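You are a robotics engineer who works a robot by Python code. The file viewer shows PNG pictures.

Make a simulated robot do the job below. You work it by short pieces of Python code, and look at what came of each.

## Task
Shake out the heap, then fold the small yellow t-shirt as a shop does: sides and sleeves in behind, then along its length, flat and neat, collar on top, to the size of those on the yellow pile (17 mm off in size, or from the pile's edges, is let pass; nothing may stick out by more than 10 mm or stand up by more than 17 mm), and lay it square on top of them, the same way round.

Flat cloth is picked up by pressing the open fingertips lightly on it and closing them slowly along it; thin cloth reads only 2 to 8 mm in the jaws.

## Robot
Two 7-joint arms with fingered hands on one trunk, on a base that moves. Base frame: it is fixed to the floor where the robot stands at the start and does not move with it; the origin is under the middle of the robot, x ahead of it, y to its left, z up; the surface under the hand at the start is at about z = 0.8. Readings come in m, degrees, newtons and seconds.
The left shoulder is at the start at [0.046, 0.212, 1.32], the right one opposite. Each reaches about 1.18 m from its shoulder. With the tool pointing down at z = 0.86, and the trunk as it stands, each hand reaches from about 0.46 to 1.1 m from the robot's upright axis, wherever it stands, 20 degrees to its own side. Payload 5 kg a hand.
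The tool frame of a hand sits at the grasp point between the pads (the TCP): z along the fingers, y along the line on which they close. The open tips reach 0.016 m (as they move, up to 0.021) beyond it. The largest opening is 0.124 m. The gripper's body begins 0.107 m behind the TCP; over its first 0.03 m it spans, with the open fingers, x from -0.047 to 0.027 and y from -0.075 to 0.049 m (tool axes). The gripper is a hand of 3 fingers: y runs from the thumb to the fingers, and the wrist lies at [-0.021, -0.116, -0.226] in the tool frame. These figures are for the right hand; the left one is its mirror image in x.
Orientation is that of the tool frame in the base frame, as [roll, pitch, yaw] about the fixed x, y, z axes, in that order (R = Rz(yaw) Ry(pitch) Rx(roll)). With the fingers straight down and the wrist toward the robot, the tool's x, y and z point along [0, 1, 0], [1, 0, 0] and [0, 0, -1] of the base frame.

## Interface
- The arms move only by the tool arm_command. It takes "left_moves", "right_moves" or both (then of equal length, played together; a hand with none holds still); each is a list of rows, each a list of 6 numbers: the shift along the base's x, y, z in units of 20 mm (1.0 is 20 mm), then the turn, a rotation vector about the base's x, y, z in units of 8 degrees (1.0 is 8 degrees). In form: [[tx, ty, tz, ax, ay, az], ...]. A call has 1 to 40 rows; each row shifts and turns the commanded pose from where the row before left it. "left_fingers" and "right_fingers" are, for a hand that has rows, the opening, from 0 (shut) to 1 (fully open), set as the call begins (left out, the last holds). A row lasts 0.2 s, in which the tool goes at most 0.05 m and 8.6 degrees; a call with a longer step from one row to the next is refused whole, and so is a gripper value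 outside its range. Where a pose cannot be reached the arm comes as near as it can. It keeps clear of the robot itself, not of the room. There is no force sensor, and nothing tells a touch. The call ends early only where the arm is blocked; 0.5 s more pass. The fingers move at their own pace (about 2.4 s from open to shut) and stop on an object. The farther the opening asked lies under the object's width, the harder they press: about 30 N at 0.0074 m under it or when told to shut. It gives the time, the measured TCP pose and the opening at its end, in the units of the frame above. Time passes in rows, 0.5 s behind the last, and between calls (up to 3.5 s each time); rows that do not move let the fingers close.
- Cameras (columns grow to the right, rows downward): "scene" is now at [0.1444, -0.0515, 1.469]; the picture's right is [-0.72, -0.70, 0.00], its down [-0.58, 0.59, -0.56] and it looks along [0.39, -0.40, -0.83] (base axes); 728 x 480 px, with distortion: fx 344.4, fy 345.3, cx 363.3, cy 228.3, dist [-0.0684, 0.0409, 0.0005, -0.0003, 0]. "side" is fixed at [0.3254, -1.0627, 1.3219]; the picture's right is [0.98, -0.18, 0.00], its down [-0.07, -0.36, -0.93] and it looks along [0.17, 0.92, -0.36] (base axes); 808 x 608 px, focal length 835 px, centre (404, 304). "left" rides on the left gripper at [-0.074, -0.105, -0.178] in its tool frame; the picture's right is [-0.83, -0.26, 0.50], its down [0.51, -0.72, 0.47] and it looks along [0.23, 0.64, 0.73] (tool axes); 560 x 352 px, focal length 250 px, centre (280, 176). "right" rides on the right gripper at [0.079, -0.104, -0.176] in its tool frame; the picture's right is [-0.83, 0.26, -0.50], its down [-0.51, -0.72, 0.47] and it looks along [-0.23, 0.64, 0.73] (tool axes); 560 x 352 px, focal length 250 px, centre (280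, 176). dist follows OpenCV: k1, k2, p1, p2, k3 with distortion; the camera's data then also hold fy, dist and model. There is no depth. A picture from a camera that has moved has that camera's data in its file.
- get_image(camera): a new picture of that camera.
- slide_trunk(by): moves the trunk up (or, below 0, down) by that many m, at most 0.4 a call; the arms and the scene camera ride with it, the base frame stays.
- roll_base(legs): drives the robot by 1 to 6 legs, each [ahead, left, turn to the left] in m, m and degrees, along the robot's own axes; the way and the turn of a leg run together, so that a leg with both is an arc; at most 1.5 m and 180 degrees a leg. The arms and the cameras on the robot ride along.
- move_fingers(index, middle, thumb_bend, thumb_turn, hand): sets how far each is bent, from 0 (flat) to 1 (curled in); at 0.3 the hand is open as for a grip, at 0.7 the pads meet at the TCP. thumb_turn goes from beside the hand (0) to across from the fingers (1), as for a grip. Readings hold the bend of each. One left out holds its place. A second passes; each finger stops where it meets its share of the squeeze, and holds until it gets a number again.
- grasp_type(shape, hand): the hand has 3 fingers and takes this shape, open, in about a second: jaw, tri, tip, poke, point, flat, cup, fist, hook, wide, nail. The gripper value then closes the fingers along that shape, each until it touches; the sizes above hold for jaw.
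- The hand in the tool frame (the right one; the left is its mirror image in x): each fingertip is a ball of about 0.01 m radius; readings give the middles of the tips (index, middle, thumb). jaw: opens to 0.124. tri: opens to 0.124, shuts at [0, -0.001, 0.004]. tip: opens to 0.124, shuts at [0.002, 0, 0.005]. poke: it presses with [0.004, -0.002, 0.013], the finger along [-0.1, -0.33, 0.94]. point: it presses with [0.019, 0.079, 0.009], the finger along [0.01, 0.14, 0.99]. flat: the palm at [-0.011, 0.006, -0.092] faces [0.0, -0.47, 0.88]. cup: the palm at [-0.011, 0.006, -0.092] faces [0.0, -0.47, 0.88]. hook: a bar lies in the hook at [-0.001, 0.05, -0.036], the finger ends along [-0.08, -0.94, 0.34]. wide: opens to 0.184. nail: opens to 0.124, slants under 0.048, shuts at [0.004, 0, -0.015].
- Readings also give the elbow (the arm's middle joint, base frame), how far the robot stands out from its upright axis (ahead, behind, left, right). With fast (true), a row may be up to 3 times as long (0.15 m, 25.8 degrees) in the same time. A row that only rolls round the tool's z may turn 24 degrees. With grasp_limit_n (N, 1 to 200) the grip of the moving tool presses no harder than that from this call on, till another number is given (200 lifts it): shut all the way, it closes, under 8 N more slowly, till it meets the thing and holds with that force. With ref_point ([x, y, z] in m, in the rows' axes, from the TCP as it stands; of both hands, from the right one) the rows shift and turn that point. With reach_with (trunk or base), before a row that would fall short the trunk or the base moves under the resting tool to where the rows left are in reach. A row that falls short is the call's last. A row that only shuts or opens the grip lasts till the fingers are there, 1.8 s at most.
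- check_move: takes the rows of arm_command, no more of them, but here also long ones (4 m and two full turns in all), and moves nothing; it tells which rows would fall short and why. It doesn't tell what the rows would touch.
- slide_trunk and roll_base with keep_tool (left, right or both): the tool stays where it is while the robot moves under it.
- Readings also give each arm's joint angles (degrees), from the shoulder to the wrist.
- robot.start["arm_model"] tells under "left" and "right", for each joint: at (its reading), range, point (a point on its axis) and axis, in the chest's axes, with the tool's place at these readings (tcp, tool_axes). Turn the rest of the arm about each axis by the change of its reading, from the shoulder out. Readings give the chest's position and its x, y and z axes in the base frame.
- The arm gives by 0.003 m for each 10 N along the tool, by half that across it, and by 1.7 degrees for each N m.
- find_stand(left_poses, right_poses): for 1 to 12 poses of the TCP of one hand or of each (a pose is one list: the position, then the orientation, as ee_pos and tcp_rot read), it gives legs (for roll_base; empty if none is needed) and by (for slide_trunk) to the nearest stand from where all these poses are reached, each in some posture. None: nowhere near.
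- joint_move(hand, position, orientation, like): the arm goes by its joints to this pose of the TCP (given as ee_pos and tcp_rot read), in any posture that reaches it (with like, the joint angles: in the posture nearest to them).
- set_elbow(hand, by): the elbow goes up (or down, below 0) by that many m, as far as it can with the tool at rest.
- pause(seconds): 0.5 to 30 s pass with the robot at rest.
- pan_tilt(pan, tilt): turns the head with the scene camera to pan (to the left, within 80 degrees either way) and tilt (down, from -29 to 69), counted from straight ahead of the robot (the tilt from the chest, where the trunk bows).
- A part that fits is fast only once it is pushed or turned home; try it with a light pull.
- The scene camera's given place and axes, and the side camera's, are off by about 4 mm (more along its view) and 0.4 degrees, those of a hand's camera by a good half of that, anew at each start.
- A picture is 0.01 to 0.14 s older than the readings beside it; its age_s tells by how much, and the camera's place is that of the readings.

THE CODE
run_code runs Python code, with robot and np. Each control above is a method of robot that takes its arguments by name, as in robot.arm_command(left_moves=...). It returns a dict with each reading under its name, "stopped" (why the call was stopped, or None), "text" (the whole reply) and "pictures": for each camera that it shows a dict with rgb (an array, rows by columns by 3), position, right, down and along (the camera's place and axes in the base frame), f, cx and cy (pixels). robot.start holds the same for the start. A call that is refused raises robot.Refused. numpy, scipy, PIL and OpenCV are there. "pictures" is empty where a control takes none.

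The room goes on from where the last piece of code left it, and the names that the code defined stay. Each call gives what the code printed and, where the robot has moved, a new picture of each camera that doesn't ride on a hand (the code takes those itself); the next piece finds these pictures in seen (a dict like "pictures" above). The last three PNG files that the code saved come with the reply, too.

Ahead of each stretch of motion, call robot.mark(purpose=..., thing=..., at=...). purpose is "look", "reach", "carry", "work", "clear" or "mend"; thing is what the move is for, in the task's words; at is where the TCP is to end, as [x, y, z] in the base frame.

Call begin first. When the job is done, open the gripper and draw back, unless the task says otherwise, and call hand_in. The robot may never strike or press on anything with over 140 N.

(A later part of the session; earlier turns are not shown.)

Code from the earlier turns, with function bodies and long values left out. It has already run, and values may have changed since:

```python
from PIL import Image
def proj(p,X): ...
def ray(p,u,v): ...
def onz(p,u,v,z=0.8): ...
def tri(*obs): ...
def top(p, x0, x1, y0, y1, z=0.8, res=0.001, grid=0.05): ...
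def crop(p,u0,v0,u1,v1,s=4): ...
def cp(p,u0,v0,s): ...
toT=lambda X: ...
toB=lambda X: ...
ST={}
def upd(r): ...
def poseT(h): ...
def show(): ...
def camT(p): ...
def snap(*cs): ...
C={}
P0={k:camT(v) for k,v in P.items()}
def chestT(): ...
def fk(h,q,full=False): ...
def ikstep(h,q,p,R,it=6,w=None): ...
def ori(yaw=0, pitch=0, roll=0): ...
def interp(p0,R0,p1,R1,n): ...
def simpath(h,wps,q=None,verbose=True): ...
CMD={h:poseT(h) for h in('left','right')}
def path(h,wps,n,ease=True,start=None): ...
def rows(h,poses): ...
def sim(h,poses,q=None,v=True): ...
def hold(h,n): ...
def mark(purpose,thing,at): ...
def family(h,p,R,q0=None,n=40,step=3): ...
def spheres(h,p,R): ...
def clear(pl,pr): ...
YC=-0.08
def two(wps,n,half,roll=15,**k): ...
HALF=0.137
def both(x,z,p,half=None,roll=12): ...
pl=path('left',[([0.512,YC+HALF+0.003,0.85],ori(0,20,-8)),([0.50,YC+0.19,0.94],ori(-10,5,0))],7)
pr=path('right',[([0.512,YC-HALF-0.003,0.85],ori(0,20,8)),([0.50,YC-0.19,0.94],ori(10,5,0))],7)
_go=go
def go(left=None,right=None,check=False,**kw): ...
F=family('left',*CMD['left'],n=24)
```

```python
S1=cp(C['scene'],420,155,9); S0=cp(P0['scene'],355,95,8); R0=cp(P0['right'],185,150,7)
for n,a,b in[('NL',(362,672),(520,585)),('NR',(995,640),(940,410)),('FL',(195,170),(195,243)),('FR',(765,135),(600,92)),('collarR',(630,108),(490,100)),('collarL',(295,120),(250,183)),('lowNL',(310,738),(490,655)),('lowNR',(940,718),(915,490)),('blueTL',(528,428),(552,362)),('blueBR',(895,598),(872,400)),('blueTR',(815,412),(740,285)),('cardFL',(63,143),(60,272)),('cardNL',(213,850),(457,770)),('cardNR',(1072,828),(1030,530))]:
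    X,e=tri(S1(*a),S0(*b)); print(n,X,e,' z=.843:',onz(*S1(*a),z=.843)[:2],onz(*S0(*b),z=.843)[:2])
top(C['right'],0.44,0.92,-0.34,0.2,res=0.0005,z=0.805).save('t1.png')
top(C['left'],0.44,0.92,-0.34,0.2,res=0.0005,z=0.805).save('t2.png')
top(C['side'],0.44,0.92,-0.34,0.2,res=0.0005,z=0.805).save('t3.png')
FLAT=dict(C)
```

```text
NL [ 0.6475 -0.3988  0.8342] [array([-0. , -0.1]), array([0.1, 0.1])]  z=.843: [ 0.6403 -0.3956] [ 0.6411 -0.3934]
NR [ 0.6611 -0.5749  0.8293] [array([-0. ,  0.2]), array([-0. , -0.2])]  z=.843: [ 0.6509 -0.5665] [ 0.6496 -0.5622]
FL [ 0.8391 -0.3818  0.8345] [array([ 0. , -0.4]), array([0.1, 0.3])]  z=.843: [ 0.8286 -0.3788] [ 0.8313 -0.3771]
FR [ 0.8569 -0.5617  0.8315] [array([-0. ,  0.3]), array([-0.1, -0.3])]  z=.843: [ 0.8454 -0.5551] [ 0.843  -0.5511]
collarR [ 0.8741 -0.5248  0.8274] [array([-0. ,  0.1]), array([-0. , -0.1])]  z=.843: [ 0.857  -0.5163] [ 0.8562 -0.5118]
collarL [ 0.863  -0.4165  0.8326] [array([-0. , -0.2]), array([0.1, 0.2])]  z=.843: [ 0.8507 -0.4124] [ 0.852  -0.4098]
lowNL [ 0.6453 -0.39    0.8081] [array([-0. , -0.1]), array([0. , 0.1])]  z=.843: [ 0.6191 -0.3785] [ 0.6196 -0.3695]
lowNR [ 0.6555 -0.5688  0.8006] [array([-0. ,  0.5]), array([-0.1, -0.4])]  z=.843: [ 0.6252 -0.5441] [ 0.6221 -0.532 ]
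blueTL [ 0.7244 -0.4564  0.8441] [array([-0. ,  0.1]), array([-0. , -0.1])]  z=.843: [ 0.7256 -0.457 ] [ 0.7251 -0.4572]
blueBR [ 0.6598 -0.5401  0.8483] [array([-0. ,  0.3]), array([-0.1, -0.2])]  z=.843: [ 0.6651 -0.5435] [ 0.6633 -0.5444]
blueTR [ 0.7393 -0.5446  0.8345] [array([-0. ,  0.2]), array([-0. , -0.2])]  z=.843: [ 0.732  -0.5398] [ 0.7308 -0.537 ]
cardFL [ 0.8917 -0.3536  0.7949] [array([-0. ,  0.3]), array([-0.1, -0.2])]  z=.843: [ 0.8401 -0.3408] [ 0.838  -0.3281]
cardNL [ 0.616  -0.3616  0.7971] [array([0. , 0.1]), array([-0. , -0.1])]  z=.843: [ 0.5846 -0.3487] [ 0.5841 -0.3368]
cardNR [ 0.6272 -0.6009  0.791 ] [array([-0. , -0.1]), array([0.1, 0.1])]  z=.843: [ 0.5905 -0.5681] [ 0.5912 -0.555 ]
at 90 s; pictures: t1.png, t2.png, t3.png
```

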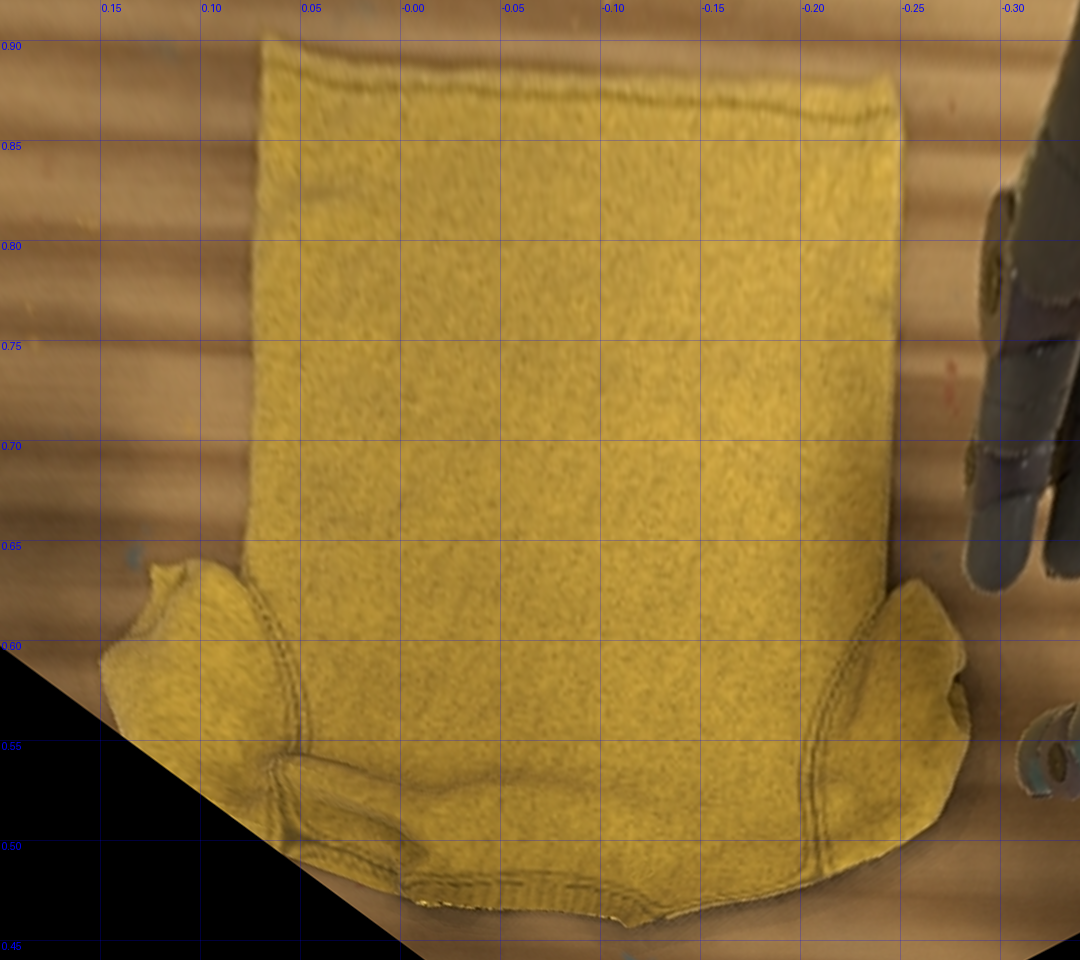

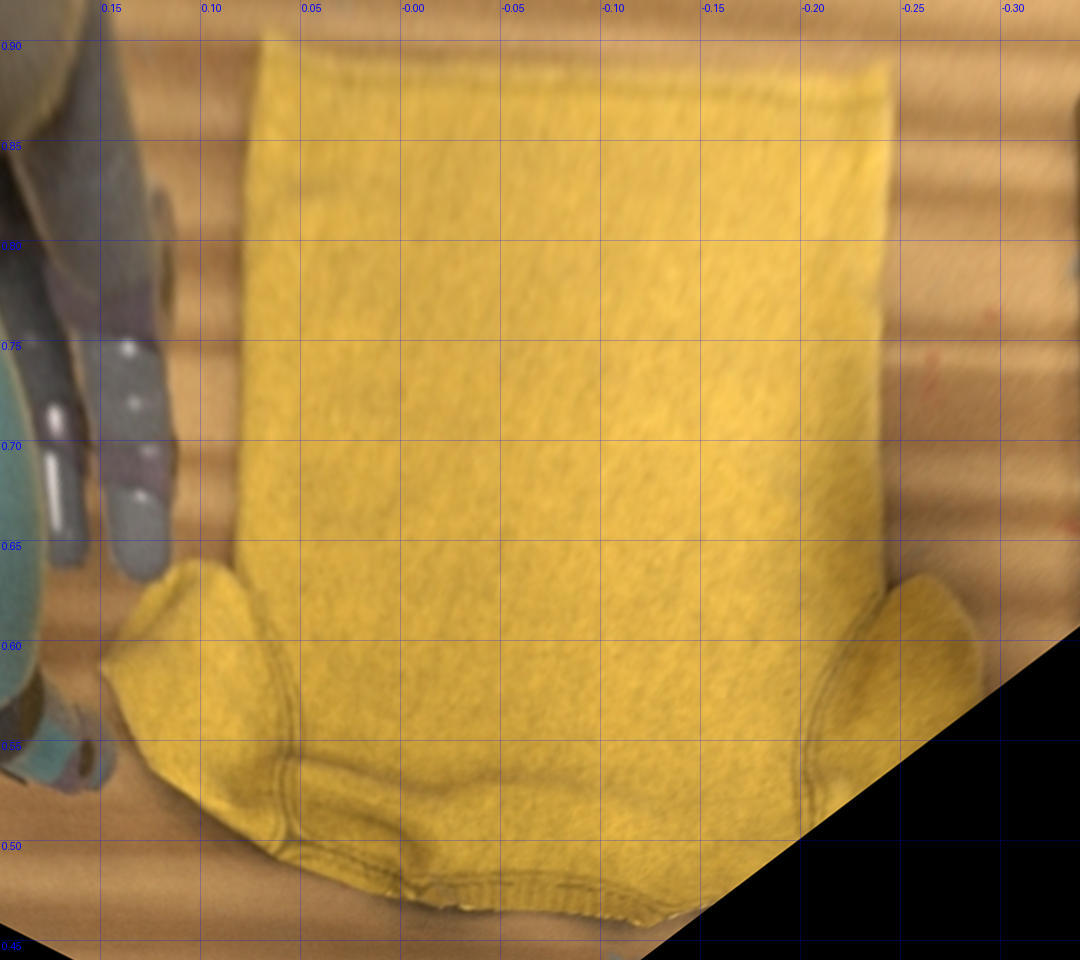

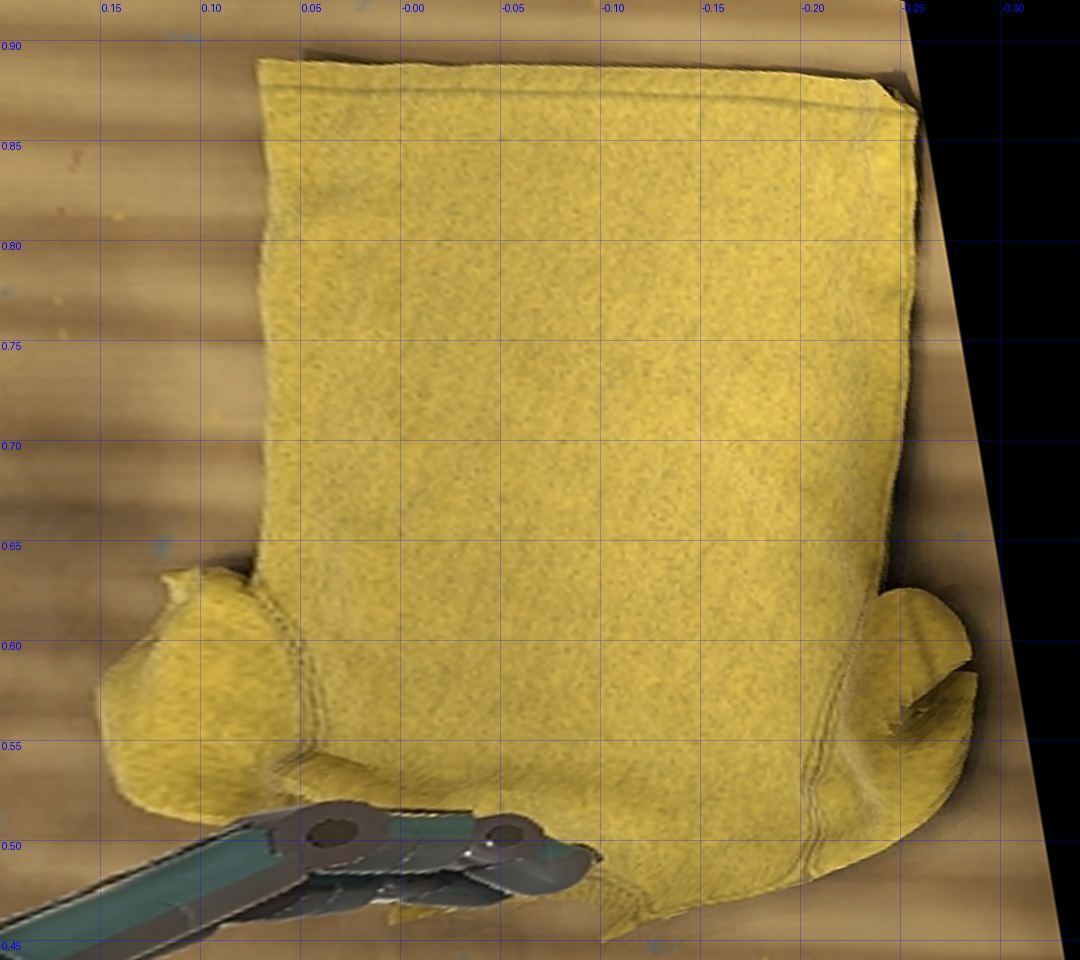

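```python
def armsph(h,q):
    pos,Ro,pts,axs=fk(h,q,True); el,wr,sh=pts[3],pts[5],pts[1]
    A,r=spheres(h,pos,Ro)
    P_=[el+(wr-el)*s for s in(0,.2,.4,.55,.7,.85)]+[sh+(el-sh)*s for s in(.4,.7)]
    return np.vstack([A,P_]),np.r_[r,[.065,.05,.055,.078,.075,.05,.06,.055]]
def plan(pl,pr,ql=None,qr=None):
    ql=np.array(ST['left_joint angles'] if ql is None else ql,float); qr=np.array(ST['right_joint angles'] if qr is None else qr,float)
    m=9;wy=0;tz=9;er=0;q6=0;ey=0;hz=0
    for a,b in zip(pl,pr):
        ql,e1=ikstep('left',ql,np.array(a[0]),a[1],4); qr,e2=ikstep('right',qr,np.array(b[0]),b[1],4); er=max(er,e1,e2)
        A,ra=armsph('left',ql);B,rb=armsph('right',qr)
        m=min(m,(np.linalg.norm(A[:,None]-B[None],axis=2)-ra[:,None]-rb[None]).min()); wy=max(wy,(A[:,1]+ra).max()); ey=max(ey,A[9,1])
        for Z,rz in((A,ra),(B,rb)):
            d=np.hypot(np.maximum(0.40-Z[4:,0],0),np.maximum(Z[4:,2]-0.8,0))-rz[4:]; tz=min(tz,d.min())
            hz=max(hz,np.where(Z[:,0]+rz>0.77,Z[:,2]+rz,0).max())
        q6=min(q6,ql[5],qr[5])
    print('arm-arm %.3f  maxY %.3f elbowY %.3f table %.3f under shelf z %.2f err %.4f q6 %.0f'%(m,wy,ey,tz,hz,er,q6),'\n   ql',ql.round(0),'qr',qr.round(0),'elbows',A[9].round(2),B[9].round(2))
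    return ql,qr
pl=path('left',[([0.575,0.135,0.885],ori(-100))],18)
pr=path('right',[([0.72,-0.15,0.95],ori(55)),([0.858,0.056,0.87],ori(88))],18)
ql,qr=plan(pl,pr); go(left=pl,right=pr,check=True)
pl2=path('left',[([0.575,0.135,0.815],ori(-100)),([0.56,0.0,0.92],ori(-100,-10)),([0.555,-0.12,0.835],ori(-105,-20))],18,start=pl[-1])
pr2=path('right',[([0.858,0.056,0.815],ori(88)),([0.856,0.0,0.87],ori(88,10)),([0.854,-0.04,0.83],ori(88,25))],18,start=pr[-1])
ql,qr=plan(pl2,pr2,ql,qr)
go(left=pl+pl2,right=pr+pr2,check=True)
```

```text
arm-arm 0.212  maxY 0.378 elbowY 0.313 table 0.125 under shelf z 1.51 err 0.7161 q6 -106 
   ql [  40.   35.   -8.   98.   78. -106.  -74.] qr [ 116.  -23.  -28.    2.   79.  -53. -110.] elbows [0.2  0.31 0.97] [ 0.45 -0.18  1.41]
sim left err 0.000 elbow [0.203 0.313 0.966] maxY 0.313 minZ 0.868 q [  40.   35.   -8.   98.   78. -106.  -74.] q6min -106
  max step 0.007 m 6.2 deg
sim right err 0.716 elbow [ 0.452 -0.18   1.407] maxY -0.180 minZ 0.907 q [ 116.  -23.  -28.    2.   79.  -53. -110.] q6min -93
  max step 0.033 m 6.3 deg
right hand would fall short: row 18 (row 18: the arm is stretched; short by 0.014 m and 2.0 degrees; the last pose is in reach with the trunk moved by -0.05 m; with reach_with the robot looks for a place from which the rows are in reach)
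left fingertips at the last pose, as now bent (base frame): [[0.566, -0.087, 0.88], [0.587, -0.099, 0.88], [0.602, -0.042, 0.882]]
right fingertips at the last pose, as now bent (base frame): [[0.829, -0.209, 0.864], [0.85, -0.217, 0.864], [0.815, -0.266, 0.865]]
arm-arm 0.072  maxY 0.376 elbowY 0.311 table 0.089 under shelf z 1.37 err 0.4960 q6 -110 
   ql [  47.   19.  -37.  105.   50. -105.  -56.] qr [  86.   -9.   31.    2.   32.  -72. -104.] elbows [0.27 0.18 0.93] [ 0.48 -0.32  1.17]
sim left err 0.000 elbow [0.272 0.179 0.932] maxY 0.313 minZ 0.868 q [  47.   19.  -37.  105.   50. -105.  -56.] q6min -110
  max step 0.036 m 6.2 deg
sim right err 0.716 elbow [ 0.477 -0.323  1.167] maxY -0.180 minZ 0.907 q [  86.   -9.   31.    2.   32.  -72. -104.] q6min -95
  max step 0.033 m 6.3 deg
right hand would fall short: row 18, 19, 20, 21, 22 (row 18: the arm is stretched; short by 0.014 m and 2.0 degrees; another posture of the arm reaches the last pose; with reach_with the robot looks for a place from which the rows are in reach)
left fingertips at the last pose, as now bent (base frame): [[0.461, -0.316, 0.82], [0.481, -0.33, 0.82], [0.498, -0.278, 0.842]]
right fingertips at the last pose, as now bent (base frame): [[0.792, -0.298, 0.836], [0.814, -0.307, 0.836], [0.78, -0.35, 0.813]]
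at 90 s; pictures: scene, side
```

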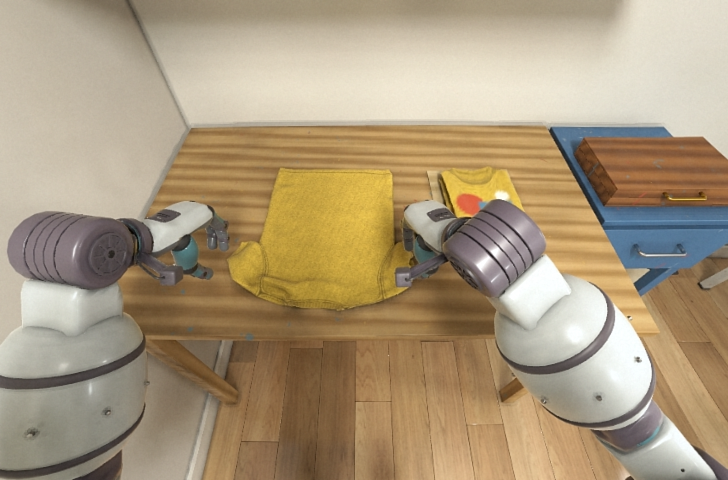

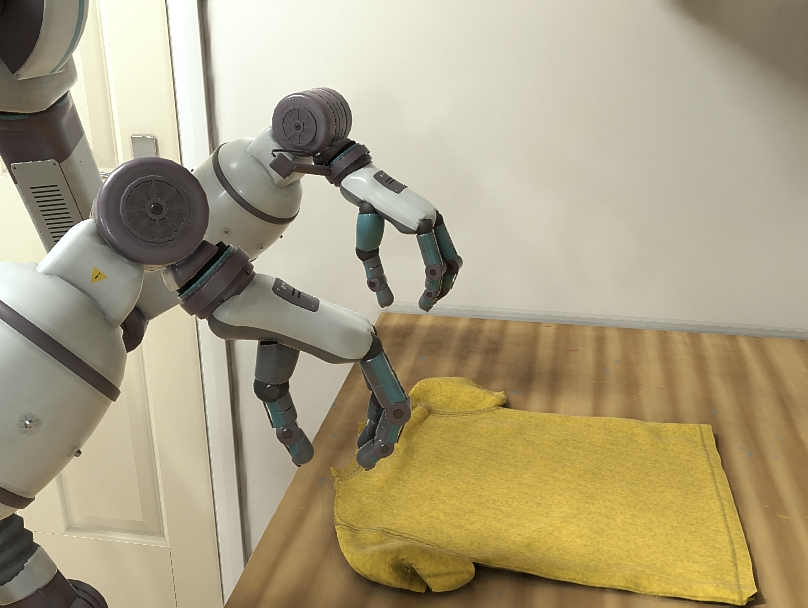

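```python
print(ori(75,0,8)[:,2])
for ly,ry,rr in[(-80,75,8),(-75,78,10),(-85,80,12)]:
    pl=path('left',[([0.577,0.133,0.885],ori(ly))],18)
    pr=path('right',[([0.72,-0.15,0.95],ori(50)),([0.855,0.056,0.86],ori(ry,0,-rr))],18)
    print(ly,ry,rr,pr[-1][1][:,2].round(2))
    ql,qr=plan(pl,pr)
    pl2=path('left',[([0.577,0.133,0.815],ori(ly)),([0.56,0.0,0.92],ori(-95,-8)),([0.555,-0.12,0.835],ori(-105,-15))],18,start=pl[-1])
    pr2=path('right',[([0.855,0.056,0.815],ori(ry,0,-rr)),([0.853,0.0,0.87],ori(85,10,-rr)),([0.851,-0.04,0.83],ori(90,25,-rr))],18,start=pr[-1])
    ql,qr=plan(pl2,pr2,ql,qr)
    print(robot.check_move(left_moves=rows('left',pl+pl2),right_moves=rows('right',pr+pr2))['text'].split('\n')[0])
```

```text
[-0.1344  0.036  -0.9903]
-80 75 8 [ 0.13 -0.04 -0.99]
arm-arm 0.141  maxY 0.369 elbowY 0.304 table 0.123 under shelf z 1.23 err 0.0000 q6 -99 
   ql [ 35.  34.  -2. 104.  72. -99. -59.] qr [ 77.  -8. -44.  41.  53. -61. -48.] elbows [0.17 0.3  0.95] [ 0.44 -0.29  1.09]
arm-arm 0.080  maxY 0.366 elbowY 0.301 table 0.089 under shelf z 1.16 err 0.0000 q6 -108 
   ql [  46.   19.  -34.  104.   54. -104.  -58.] qr [ 70.  -1. -27.  39.  82. -67. -89.] elbows [0.26 0.18 0.93] [ 0.42 -0.36  1.04]
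every row is in reach
-75 78 10 [ 0.17 -0.04 -0.98]
arm-arm 0.141  maxY 0.366 elbowY 0.301 table 0.123 under shelf z 1.23 err 0.0000 q6 -97 
   ql [ 33.  33.  -1. 105.  70. -97. -55.] qr [ 77.  -8. -45.  42.  54. -60. -52.] elbows [0.16 0.3  0.94] [ 0.44 -0.29  1.09]
arm-arm 0.078  maxY 0.363 elbowY 0.298 table 0.089 under shelf z 1.16 err 0.0000 q6 -108 
   ql [  46.   19.  -34.  104.   54. -104.  -58.] qr [ 68.   0. -28.  42.  82. -65. -89.] elbows [0.26 0.18 0.93] [ 0.41 -0.37  1.03]
every row is in reach
-85 80 12 [ 0.2  -0.04 -0.98]
arm-arm 0.144  maxY 0.372 elbowY 0.307 table 0.123 under shelf z 1.23 err 0.0000 q6 -101 
   ql [  36.   34.   -4.  102.   74. -101.  -63.] qr [ 76.  -7. -45.  44.  54. -60. -53.] elbows [0.18 0.31 0.95] [ 0.44 -0.29  1.09]
arm-arm 0.075  maxY 0.369 elbowY 0.304 table 0.088 under shelf z 1.15 err 0.0000 q6 -108 
   ql [  46.   19.  -34.  104.   54. -104.  -57.] qr [ 67.   1. -29.  45.  82. -63. -88.] elbows [0.26 0.18 0.93] [ 0.4  -0.37  1.02]
every row is in reach
at 90 s; pictures: scene, side
```

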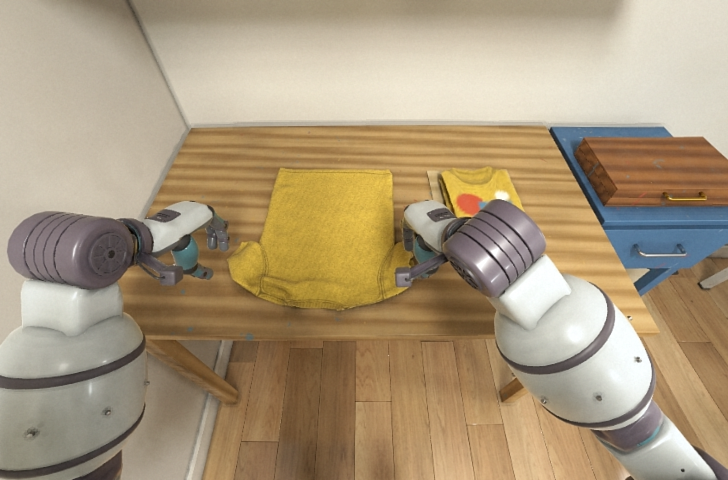

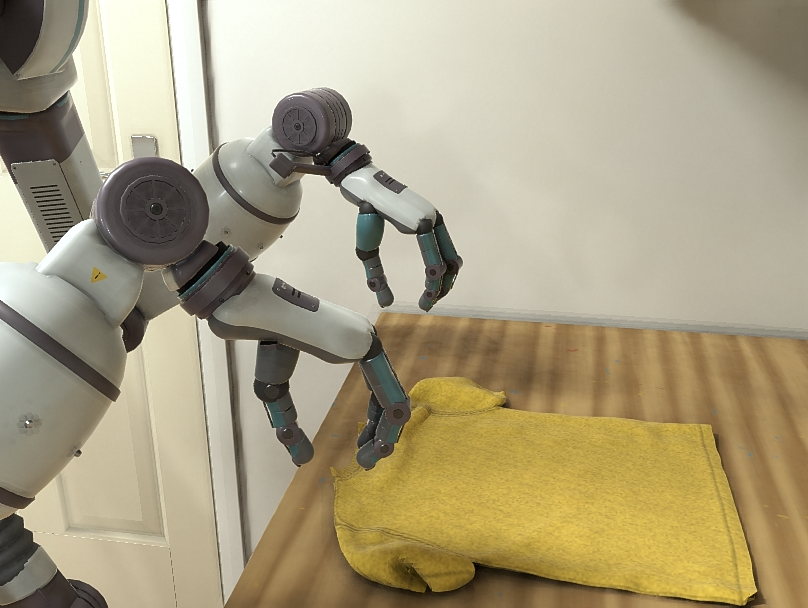

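```python
mark('reach','t-shirt left sleeve and hem corner',[0.577,0.133,0.815])
r=upd(robot.set_elbow(hand='left',by=-0.017)); show()
pl=path('left',[([0.577,0.133,0.875],ori(-80))],18)
pr=path('right',[([0.72,-0.15,0.94],ori(50)),([0.855,0.056,0.85],ori(78,0,-7))],18)
plan(pl,pr)
go(left=pl,right=pr,lf=0.38,rf=0.28)
print(ST['stands out'])
snap()
Image.fromarray(C['left']['rgb']).resize((1120,704),Image.LANCZOS).save('l.png')
Image.fromarray(C['right']['rgb']).resize((1120,704),Image.LANCZOS).save('r.png')
```

```text
t 91.5 stopped None base [-0.0791, -0.1541, -19.8] chest [ 0.007  -0.1693  1.3257]
left p [0.5004 0.111  0.9396] y [ 0.98 -0.17  0.09] z [ 0.09 -0.01 -1.  ] gap 0.038 elbow [0.047 0.146 0.851] q [17.1, 11.5, 12.9, 137.9, 23.9, -95.8, -6.7]
right p [ 0.4991 -0.2696  0.9398] y [0.98 0.18 0.09] z [ 0.09  0.02 -1.  ] gap 0.0372 elbow [ 0.134 -0.595  0.903] q [29.1, 28.4, -28.2, 139.6, 11.8, -94.2, 32.8]
arm-arm 0.151  maxY 0.338 elbowY 0.271 table 0.123 under shelf z 1.22 err 0.0000 q6 -103 
   ql [  34.   29.    2.  103.   67. -103.  -61.] qr [ 78. -10. -44.  37.  57. -61. -54.] elbows [0.17 0.27 0.92] [ 0.44 -0.28  1.1 ]
left meas-cmd mm [ 0.1  1.  -0.7] deg [ 0.  -0.1 -0.1] tips [[-0.009, 0.0338, 0.0047], [0.0145, 0.033, 0.0045], [-0.0002, -0.0336, 0.0042]] bend [0.55, 0.55, 0.57, 1.0]
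right meas-cmd mm [-0.3 -0.1 -1.1] deg [-0.2 -0.1 -0.1] tips [[0.0087, 0.0277, 0.0051], [-0.0158, 0.0272, 0.0057], [0.0005, -0.028, 0.0035]] bend [0.59, 0.59, 0.59, 1.0]
t 95.5 stopped None base [-0.0791, -0.1541, -19.8] chest [ 0.0063 -0.1695  1.327 ]
left p [0.5771 0.134  0.8743] y [ 0.17 -0.99  0.  ] z [ 0.  0. -1.] gap 0.046 elbow [0.166 0.306 0.946] q [34.0, 33.8, -3.2, 102.8, 71.7, -97.5, -59.7]
right p [0.8547 0.0559 0.8489] y [ 0.21  0.98 -0.  ] z [ 0.12 -0.03 -0.99] gap 0.0356 elbow [ 0.451 -0.291  1.12 ] q [80.7, -7.4, -54.4, 36.2, 66.5, -57.3, -52.2]
[0.92, 0.26, 0.56, 0.28]
at 95 s; pictures: scene, side, l.png, r.png
```

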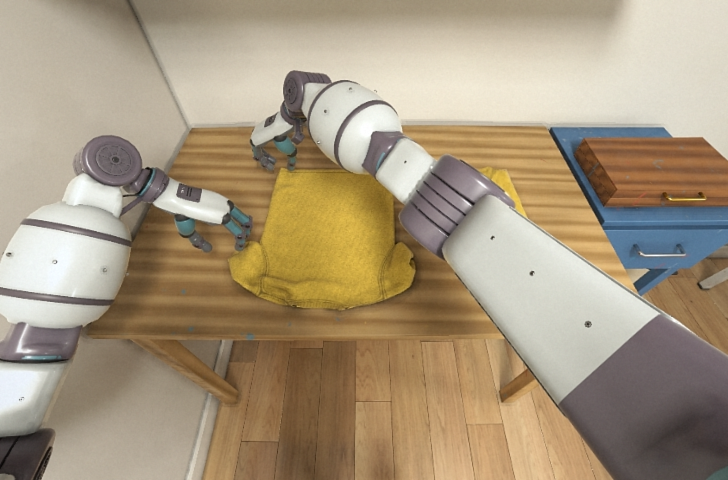

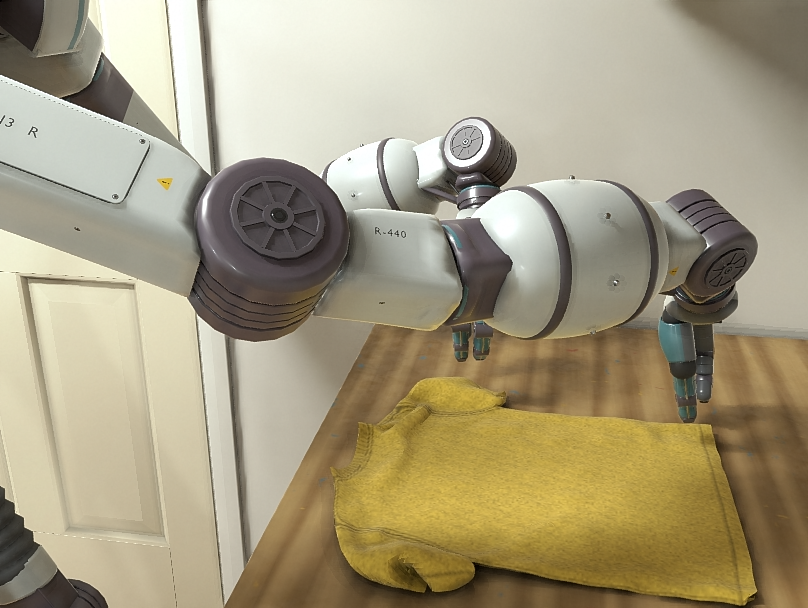

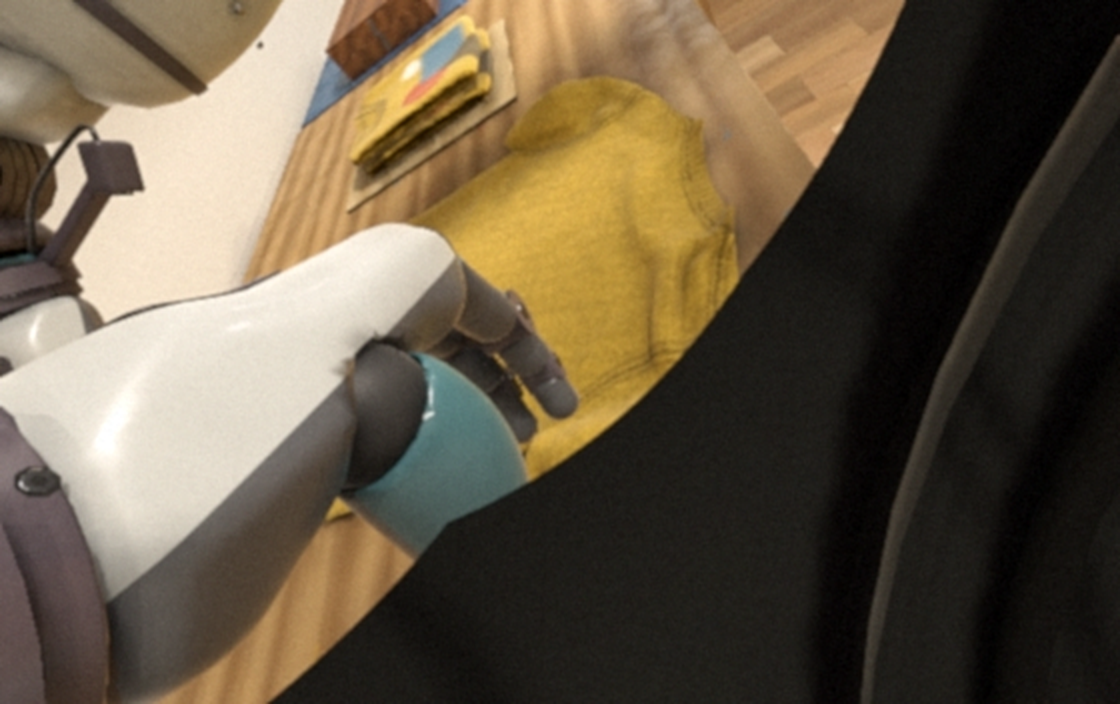

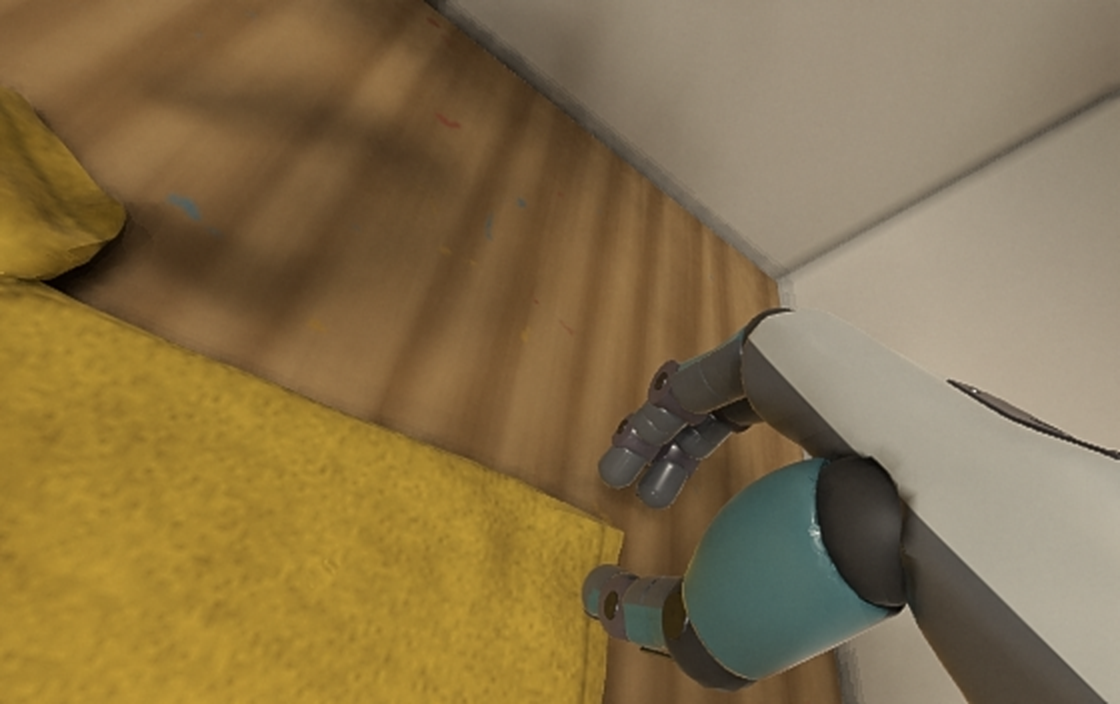

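```python
top(C['right'],0.78,0.92,-0.02,0.12,res=0.0002,z=0.803,grid=0.02).save('t1.png')
pl=path('left',[([0.577,0.131,0.818],ori(-70))],6)
pr=path('right',[([0.855,0.056,0.818],ori(78,0,-7))],6)
plan(pl,pr)
go(left=pl,right=pr)
snap()
crop(C['side'],400,330,760,470,3).save('a.png')
crop(C['right'],220,150,420,352,4).save('r.png')
```

```text
arm-arm 0.152  maxY 0.370 elbowY 0.305 table 0.097 under shelf z 1.16 err 0.0000 q6 -97 
   ql [ 29.  31.  -2. 102.  65. -90. -56.] qr [ 80.  -9. -54.  31.  68. -55. -57.] elbows [0.13 0.29 0.92] [ 0.45 -0.28  1.12]
Traceback (most recent call last):
  File "code35", line 6, in <module>
    go(left=pl,right=pr)
    ~~^^^^^^^^^^^^^^^^^^
  File "code30", line 9, in go
    assert m<0.295, 'left elbow would reach Y=%.3f'%m
           ^^^^^^^
AssertionError: left elbow would reach Y=0.305
at 95 s; pictures: t1.png
```

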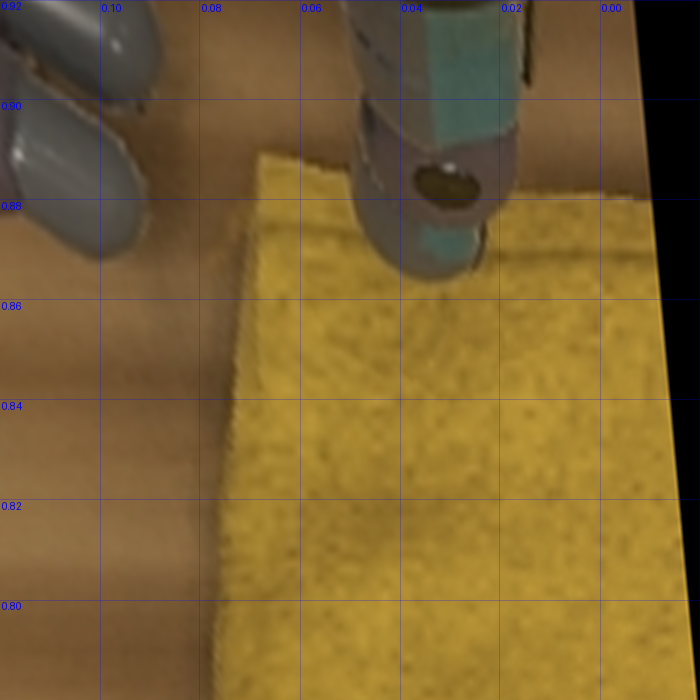

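```python
def go(left=None,right=None,check=False,**kw):
    if left is not None and not check:
        q=np.array(ST['left_joint angles'],float); m=0; m0=fk('left',q,True)[2][3][1]
        for p,R in left:
            q,e=ikstep('left',q,np.array(p),R,4); m=max(m,fk('left',q,True)[2][3][1])
        assert m<max(0.285,m0+0.003), 'left elbow would reach Y=%.3f'%m
    return _go(left=left,right=right,check=check,**kw)
go(left=pl,right=pr)
snap()
crop(C['side'],400,330,760,470,3).save('a.png')
crop(C['right'],220,150,420,352,4).save('r.png')
crop(C['scene'],190,200,290,310,6).save('b.png')
```

```text
left meas-cmd mm [1.1 0.7 0.3] deg [-0.1 -0.3 -0.1] tips [[-0.009, 0.0338, 0.0047], [0.0145, 0.033, 0.0045], [-0.0002, -0.0336, 0.0042]] bend [0.55, 0.55, 0.57, 1.0]
right meas-cmd mm [-0.4 -0.3 -0.6] deg [-0.  -0.1 -0.1] tips [[0.0087, 0.0277, 0.0051], [-0.0158, 0.0272, 0.0057], [0.0005, -0.028, 0.0035]] bend [0.59, 0.59, 0.59, 1.0]
t 97.1 stopped None base [-0.0791, -0.1542, -19.8] chest [ 0.006  -0.17    1.3273]
left p [0.5781 0.1317 0.8183] y [ 0.34 -0.94  0.  ] z [ 0. -0. -1.] gap 0.046 elbow [0.133 0.29  0.925] q [28.6, 31.4, -1.8, 102.1, 65.4, -89.7, -56.4]
right p [0.8546 0.0557 0.8174] y [ 0.21  0.98 -0.  ] z [ 0.12 -0.03 -0.99] gap 0.0356 elbow [ 0.455 -0.287  1.131] q [82.8, -7.5, -65.8, 31.1, 78.9, -51.2, -55.0]
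at 97 s; pictures: scene, side, a.png, r.png, b.png
```

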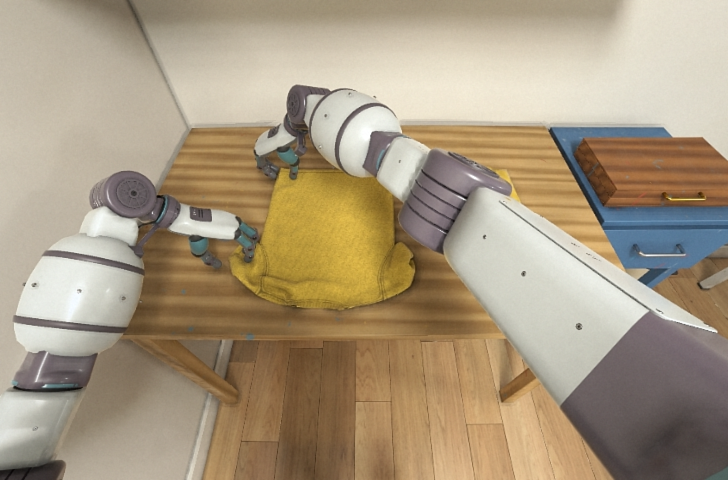

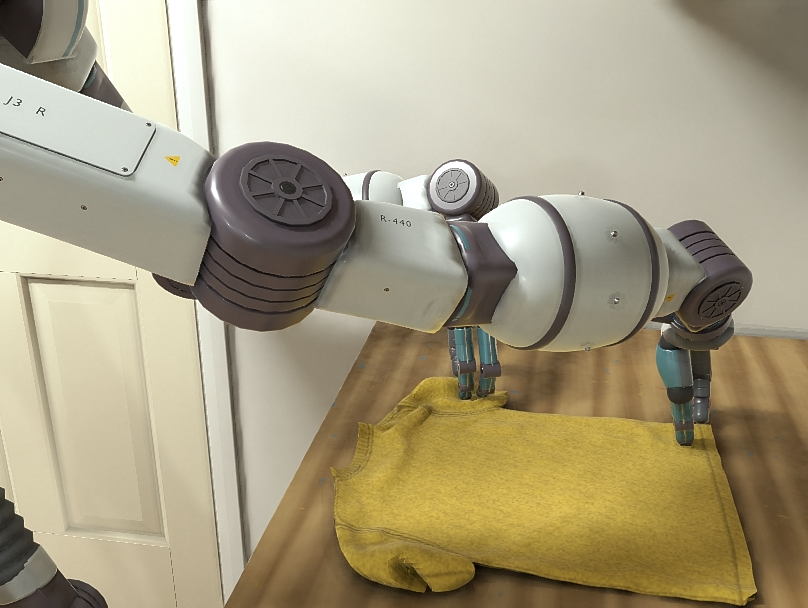

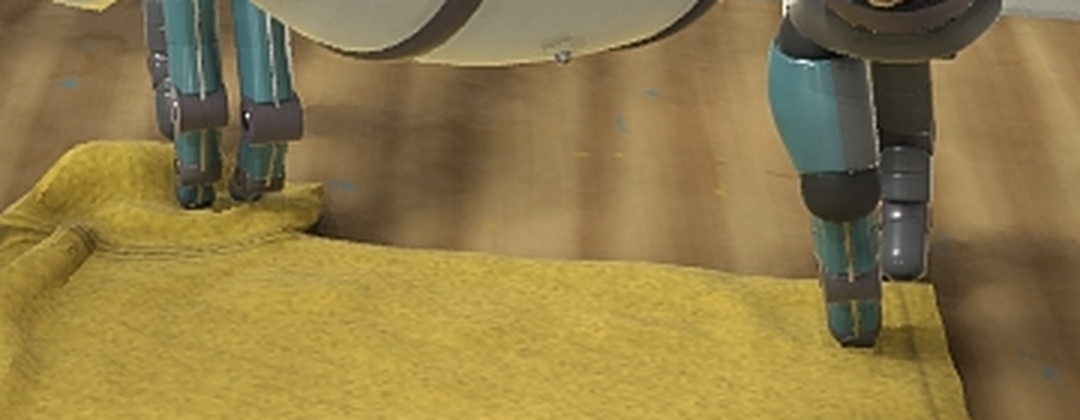

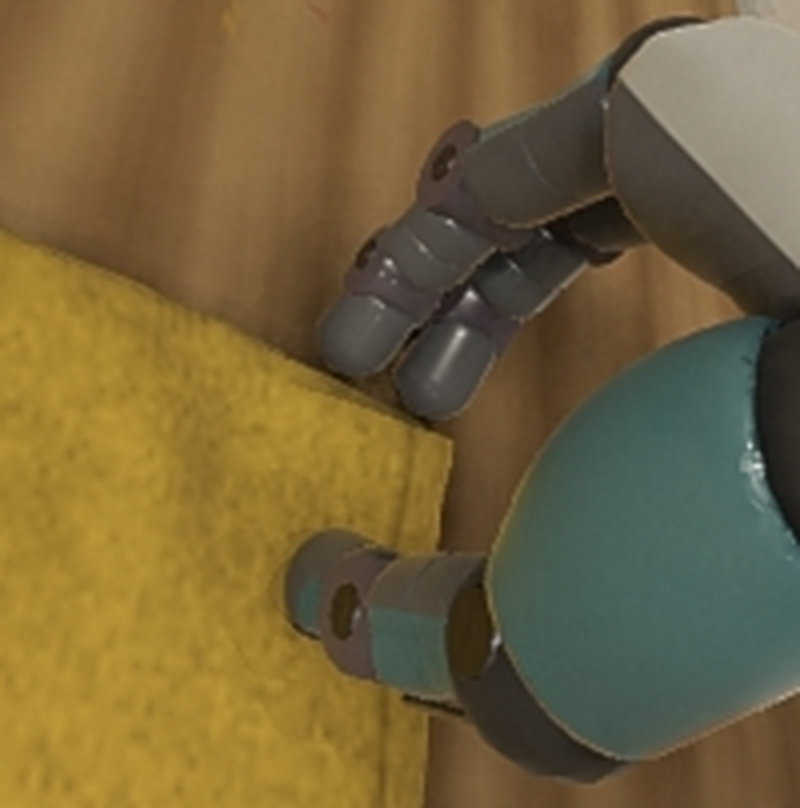

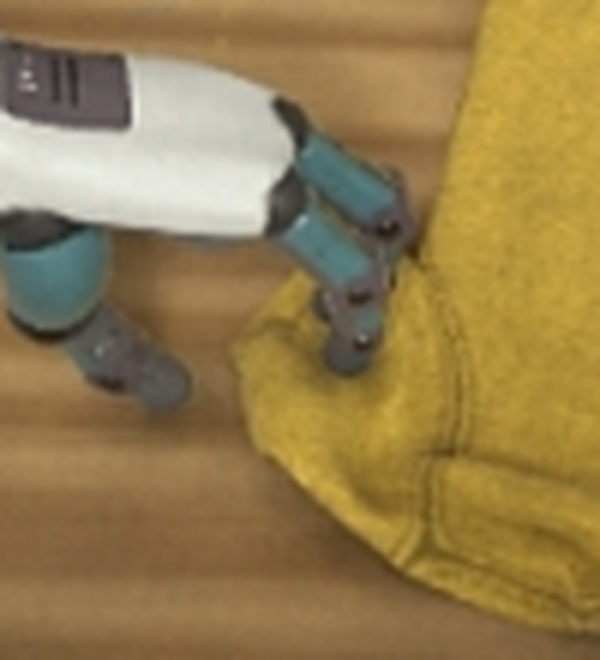

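```python
def dz(h,d,n=2,dx=0,dy=0):
    p,R=CMD[h]; return path(h,[(p+[dx,dy,d],R)],n,ease=False)
go(left=dz('left',-0.004),right=dz('right',-0.004))
snap('right','side')
crop(C['side'],400,330,760,470,3).save('a.png')
crop(C['right'],220,150,420,352,4).save('r.png')
```

```text
left meas-cmd mm [0.2 0.2 2.4] deg [-0.3 -0.4 -0.1] tips [[-0.0079, 0.0329, 0.0045], [0.0157, 0.033, 0.0034], [-0.0005, -0.0353, 0.0021]] bend [0.55, 0.55, 0.55, 1.0]
right meas-cmd mm [-1.2  0.3  0.9] deg [ 0.1 -0.2 -0.1] tips [[0.0087, 0.0277, 0.0051], [-0.0158, 0.0272, 0.0057], [0.0005, -0.028, 0.0035]] bend [0.59, 0.59, 0.59, 1.0]
t 97.8 stopped None base [-0.0791, -0.1541, -19.8] chest [ 0.0052 -0.1704  1.3273]
left p [0.5772 0.1312 0.8164] y [ 0.34 -0.94  0.01] z [ 0.01 -0.   -1.  ] gap 0.0476 elbow [0.132 0.29  0.924] q [28.5, 31.3, -1.8, 101.9, 65.5, -89.4, -56.7]
right p [0.8538 0.0563 0.8149] y [0.21 0.98 0.  ] z [ 0.12 -0.02 -0.99] gap 0.0359 elbow [ 0.457 -0.286  1.135] q [83.6, -7.5, -69.0, 30.4, 82.5, -50.0, -55.4]
at 98 s; pictures: scene, side, a.png, r.png
```

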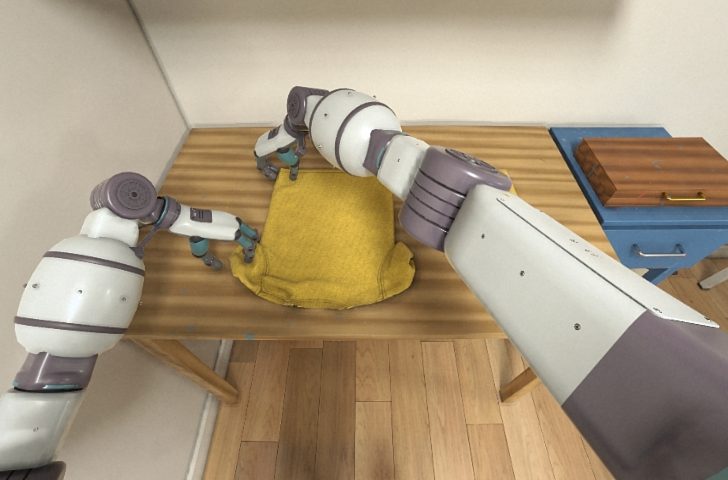

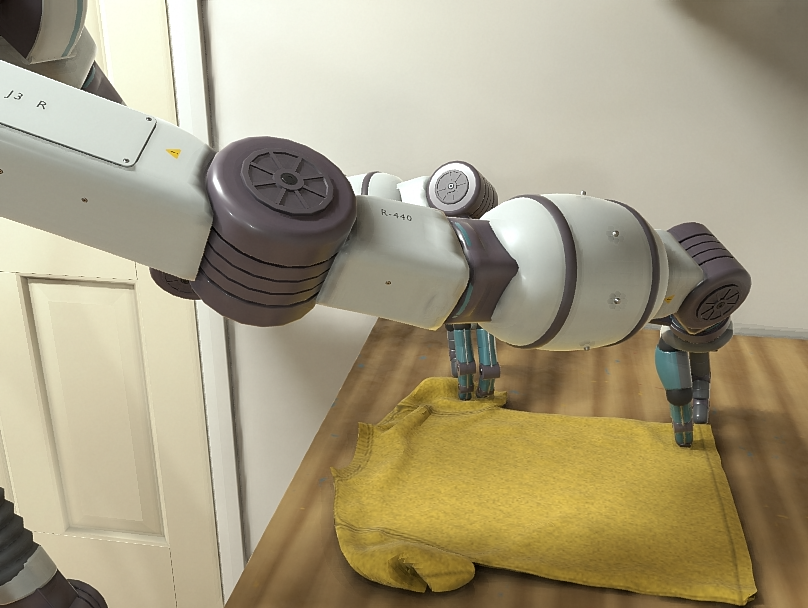

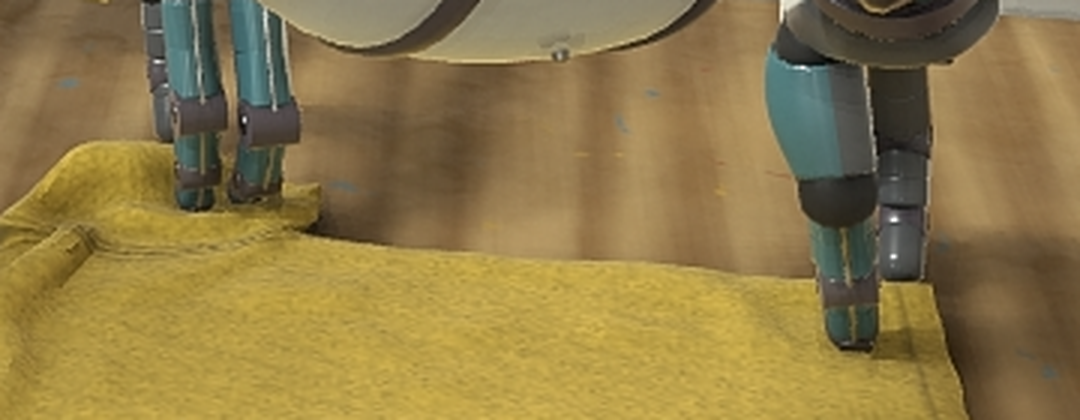

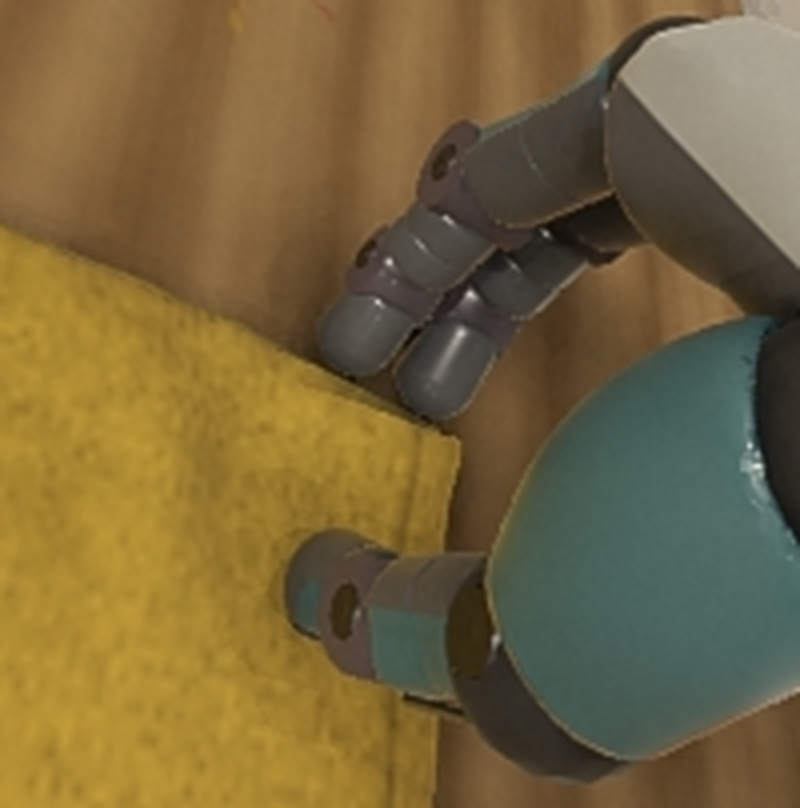

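```python
mark('work','t-shirt left side and sleeve',[0.555,-0.12,0.835])
go(left=dz('left',0.0015,3),right=dz('right',0,3,dx=-0.0015,dy=-0.007),lf=0.19,rf=0.14)
snap('right'); crop(C['right'],220,150,420,352,3).save('r0.png')
go(left=hold('left',4),right=dz('right',0,2,dx=-0.0015,dy=-0.007)+[(CMD['right'][0]+[-0.0015,-0.007,0],CMD['right'][1])]*2,lf=0,rf=0)
snap()
crop(C['right'],220,150,420,352,4).save('r.png')
crop(C['scene'],190,130,330,310,5).save('b.png')
```

```text
left meas-cmd mm [-0.   0.2  0.3] deg [ 0.   0.  -0.1] tips [[-0.0083, 0.0127, 0.0028], [0.0149, 0.0139, 0.0024], [-0.0011, -0.0077, 0.0005]] bend [0.7, 0.68, 0.66, 1.0]
right meas-cmd mm [-0.8  1.1  0.1] deg [-0.  -0.1 -0.1] tips [[0.0085, 0.0134, 0.0046], [-0.015, 0.016, 0.0042], [-0.0002, -0.0127, 0.0029]] bend [0.69, 0.67, 0.67, 1.0]
t 99.6 stopped None base [-0.0791, -0.1542, -19.8] chest [ 0.006  -0.1699  1.3272]
left p [0.577  0.1312 0.8158] y [ 0.34 -0.94 -0.  ] z [-0.  0. -1.] gap 0.0169 elbow [0.133 0.289 0.924] q [28.7, 31.3, -2.0, 102.0, 65.3, -89.7, -56.2]
right p [0.8527 0.0501 0.8141] y [0.21 0.98 0.  ] z [ 0.12 -0.03 -0.99] gap 0.0127 elbow [ 0.462 -0.3    1.14 ] q [84.9, -5.6, -75.3, 32.7, 88.0, -48.3, -54.0]
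left meas-cmd mm [ 0.1 -0.1  0.7] deg [ 0.   0.  -0.1] tips [[-0.0085, 0.0118, 0.0042], [0.0156, 0.0085, 0.0018], [-0.0002, -0.0059, 0.0004]] bend [0.7, 0.71, 0.69, 1.0]
right meas-cmd mm [-0.1  0.4  0.5] deg [ 0.1 -0.1 -0.1] tips [[0.0098, 0.0107, 0.0046], [-0.0156, 0.0062, 0.0018], [0.0015, -0.0063, 0.0013]] bend [0.7, 0.71, 0.7, 1.0]
t 101.6 stopped None base [-0.0791, -0.1542, -19.8] chest [ 0.0063 -0.1701  1.3267]
left p [0.5771 0.1309 0.8162] y [ 0.34 -0.94 -0.  ] z [-0.  0. -1.] gap 0.0062 elbow [0.133 0.289 0.924] q [28.8, 31.4, -2.0, 102.0, 65.3, -89.8, -56.2]
right p [0.8519 0.0424 0.8145] y [0.21 0.98 0.  ] z [ 0.12 -0.02 -0.99] gap 0.0049 elbow [ 0.467 -0.314  1.144] q [86.1, -3.9, -79.7, 34.8, 91.8, -47.0, -53.0]
at 104 s; pictures: scene, side, r0.png, r.png, b.png
```

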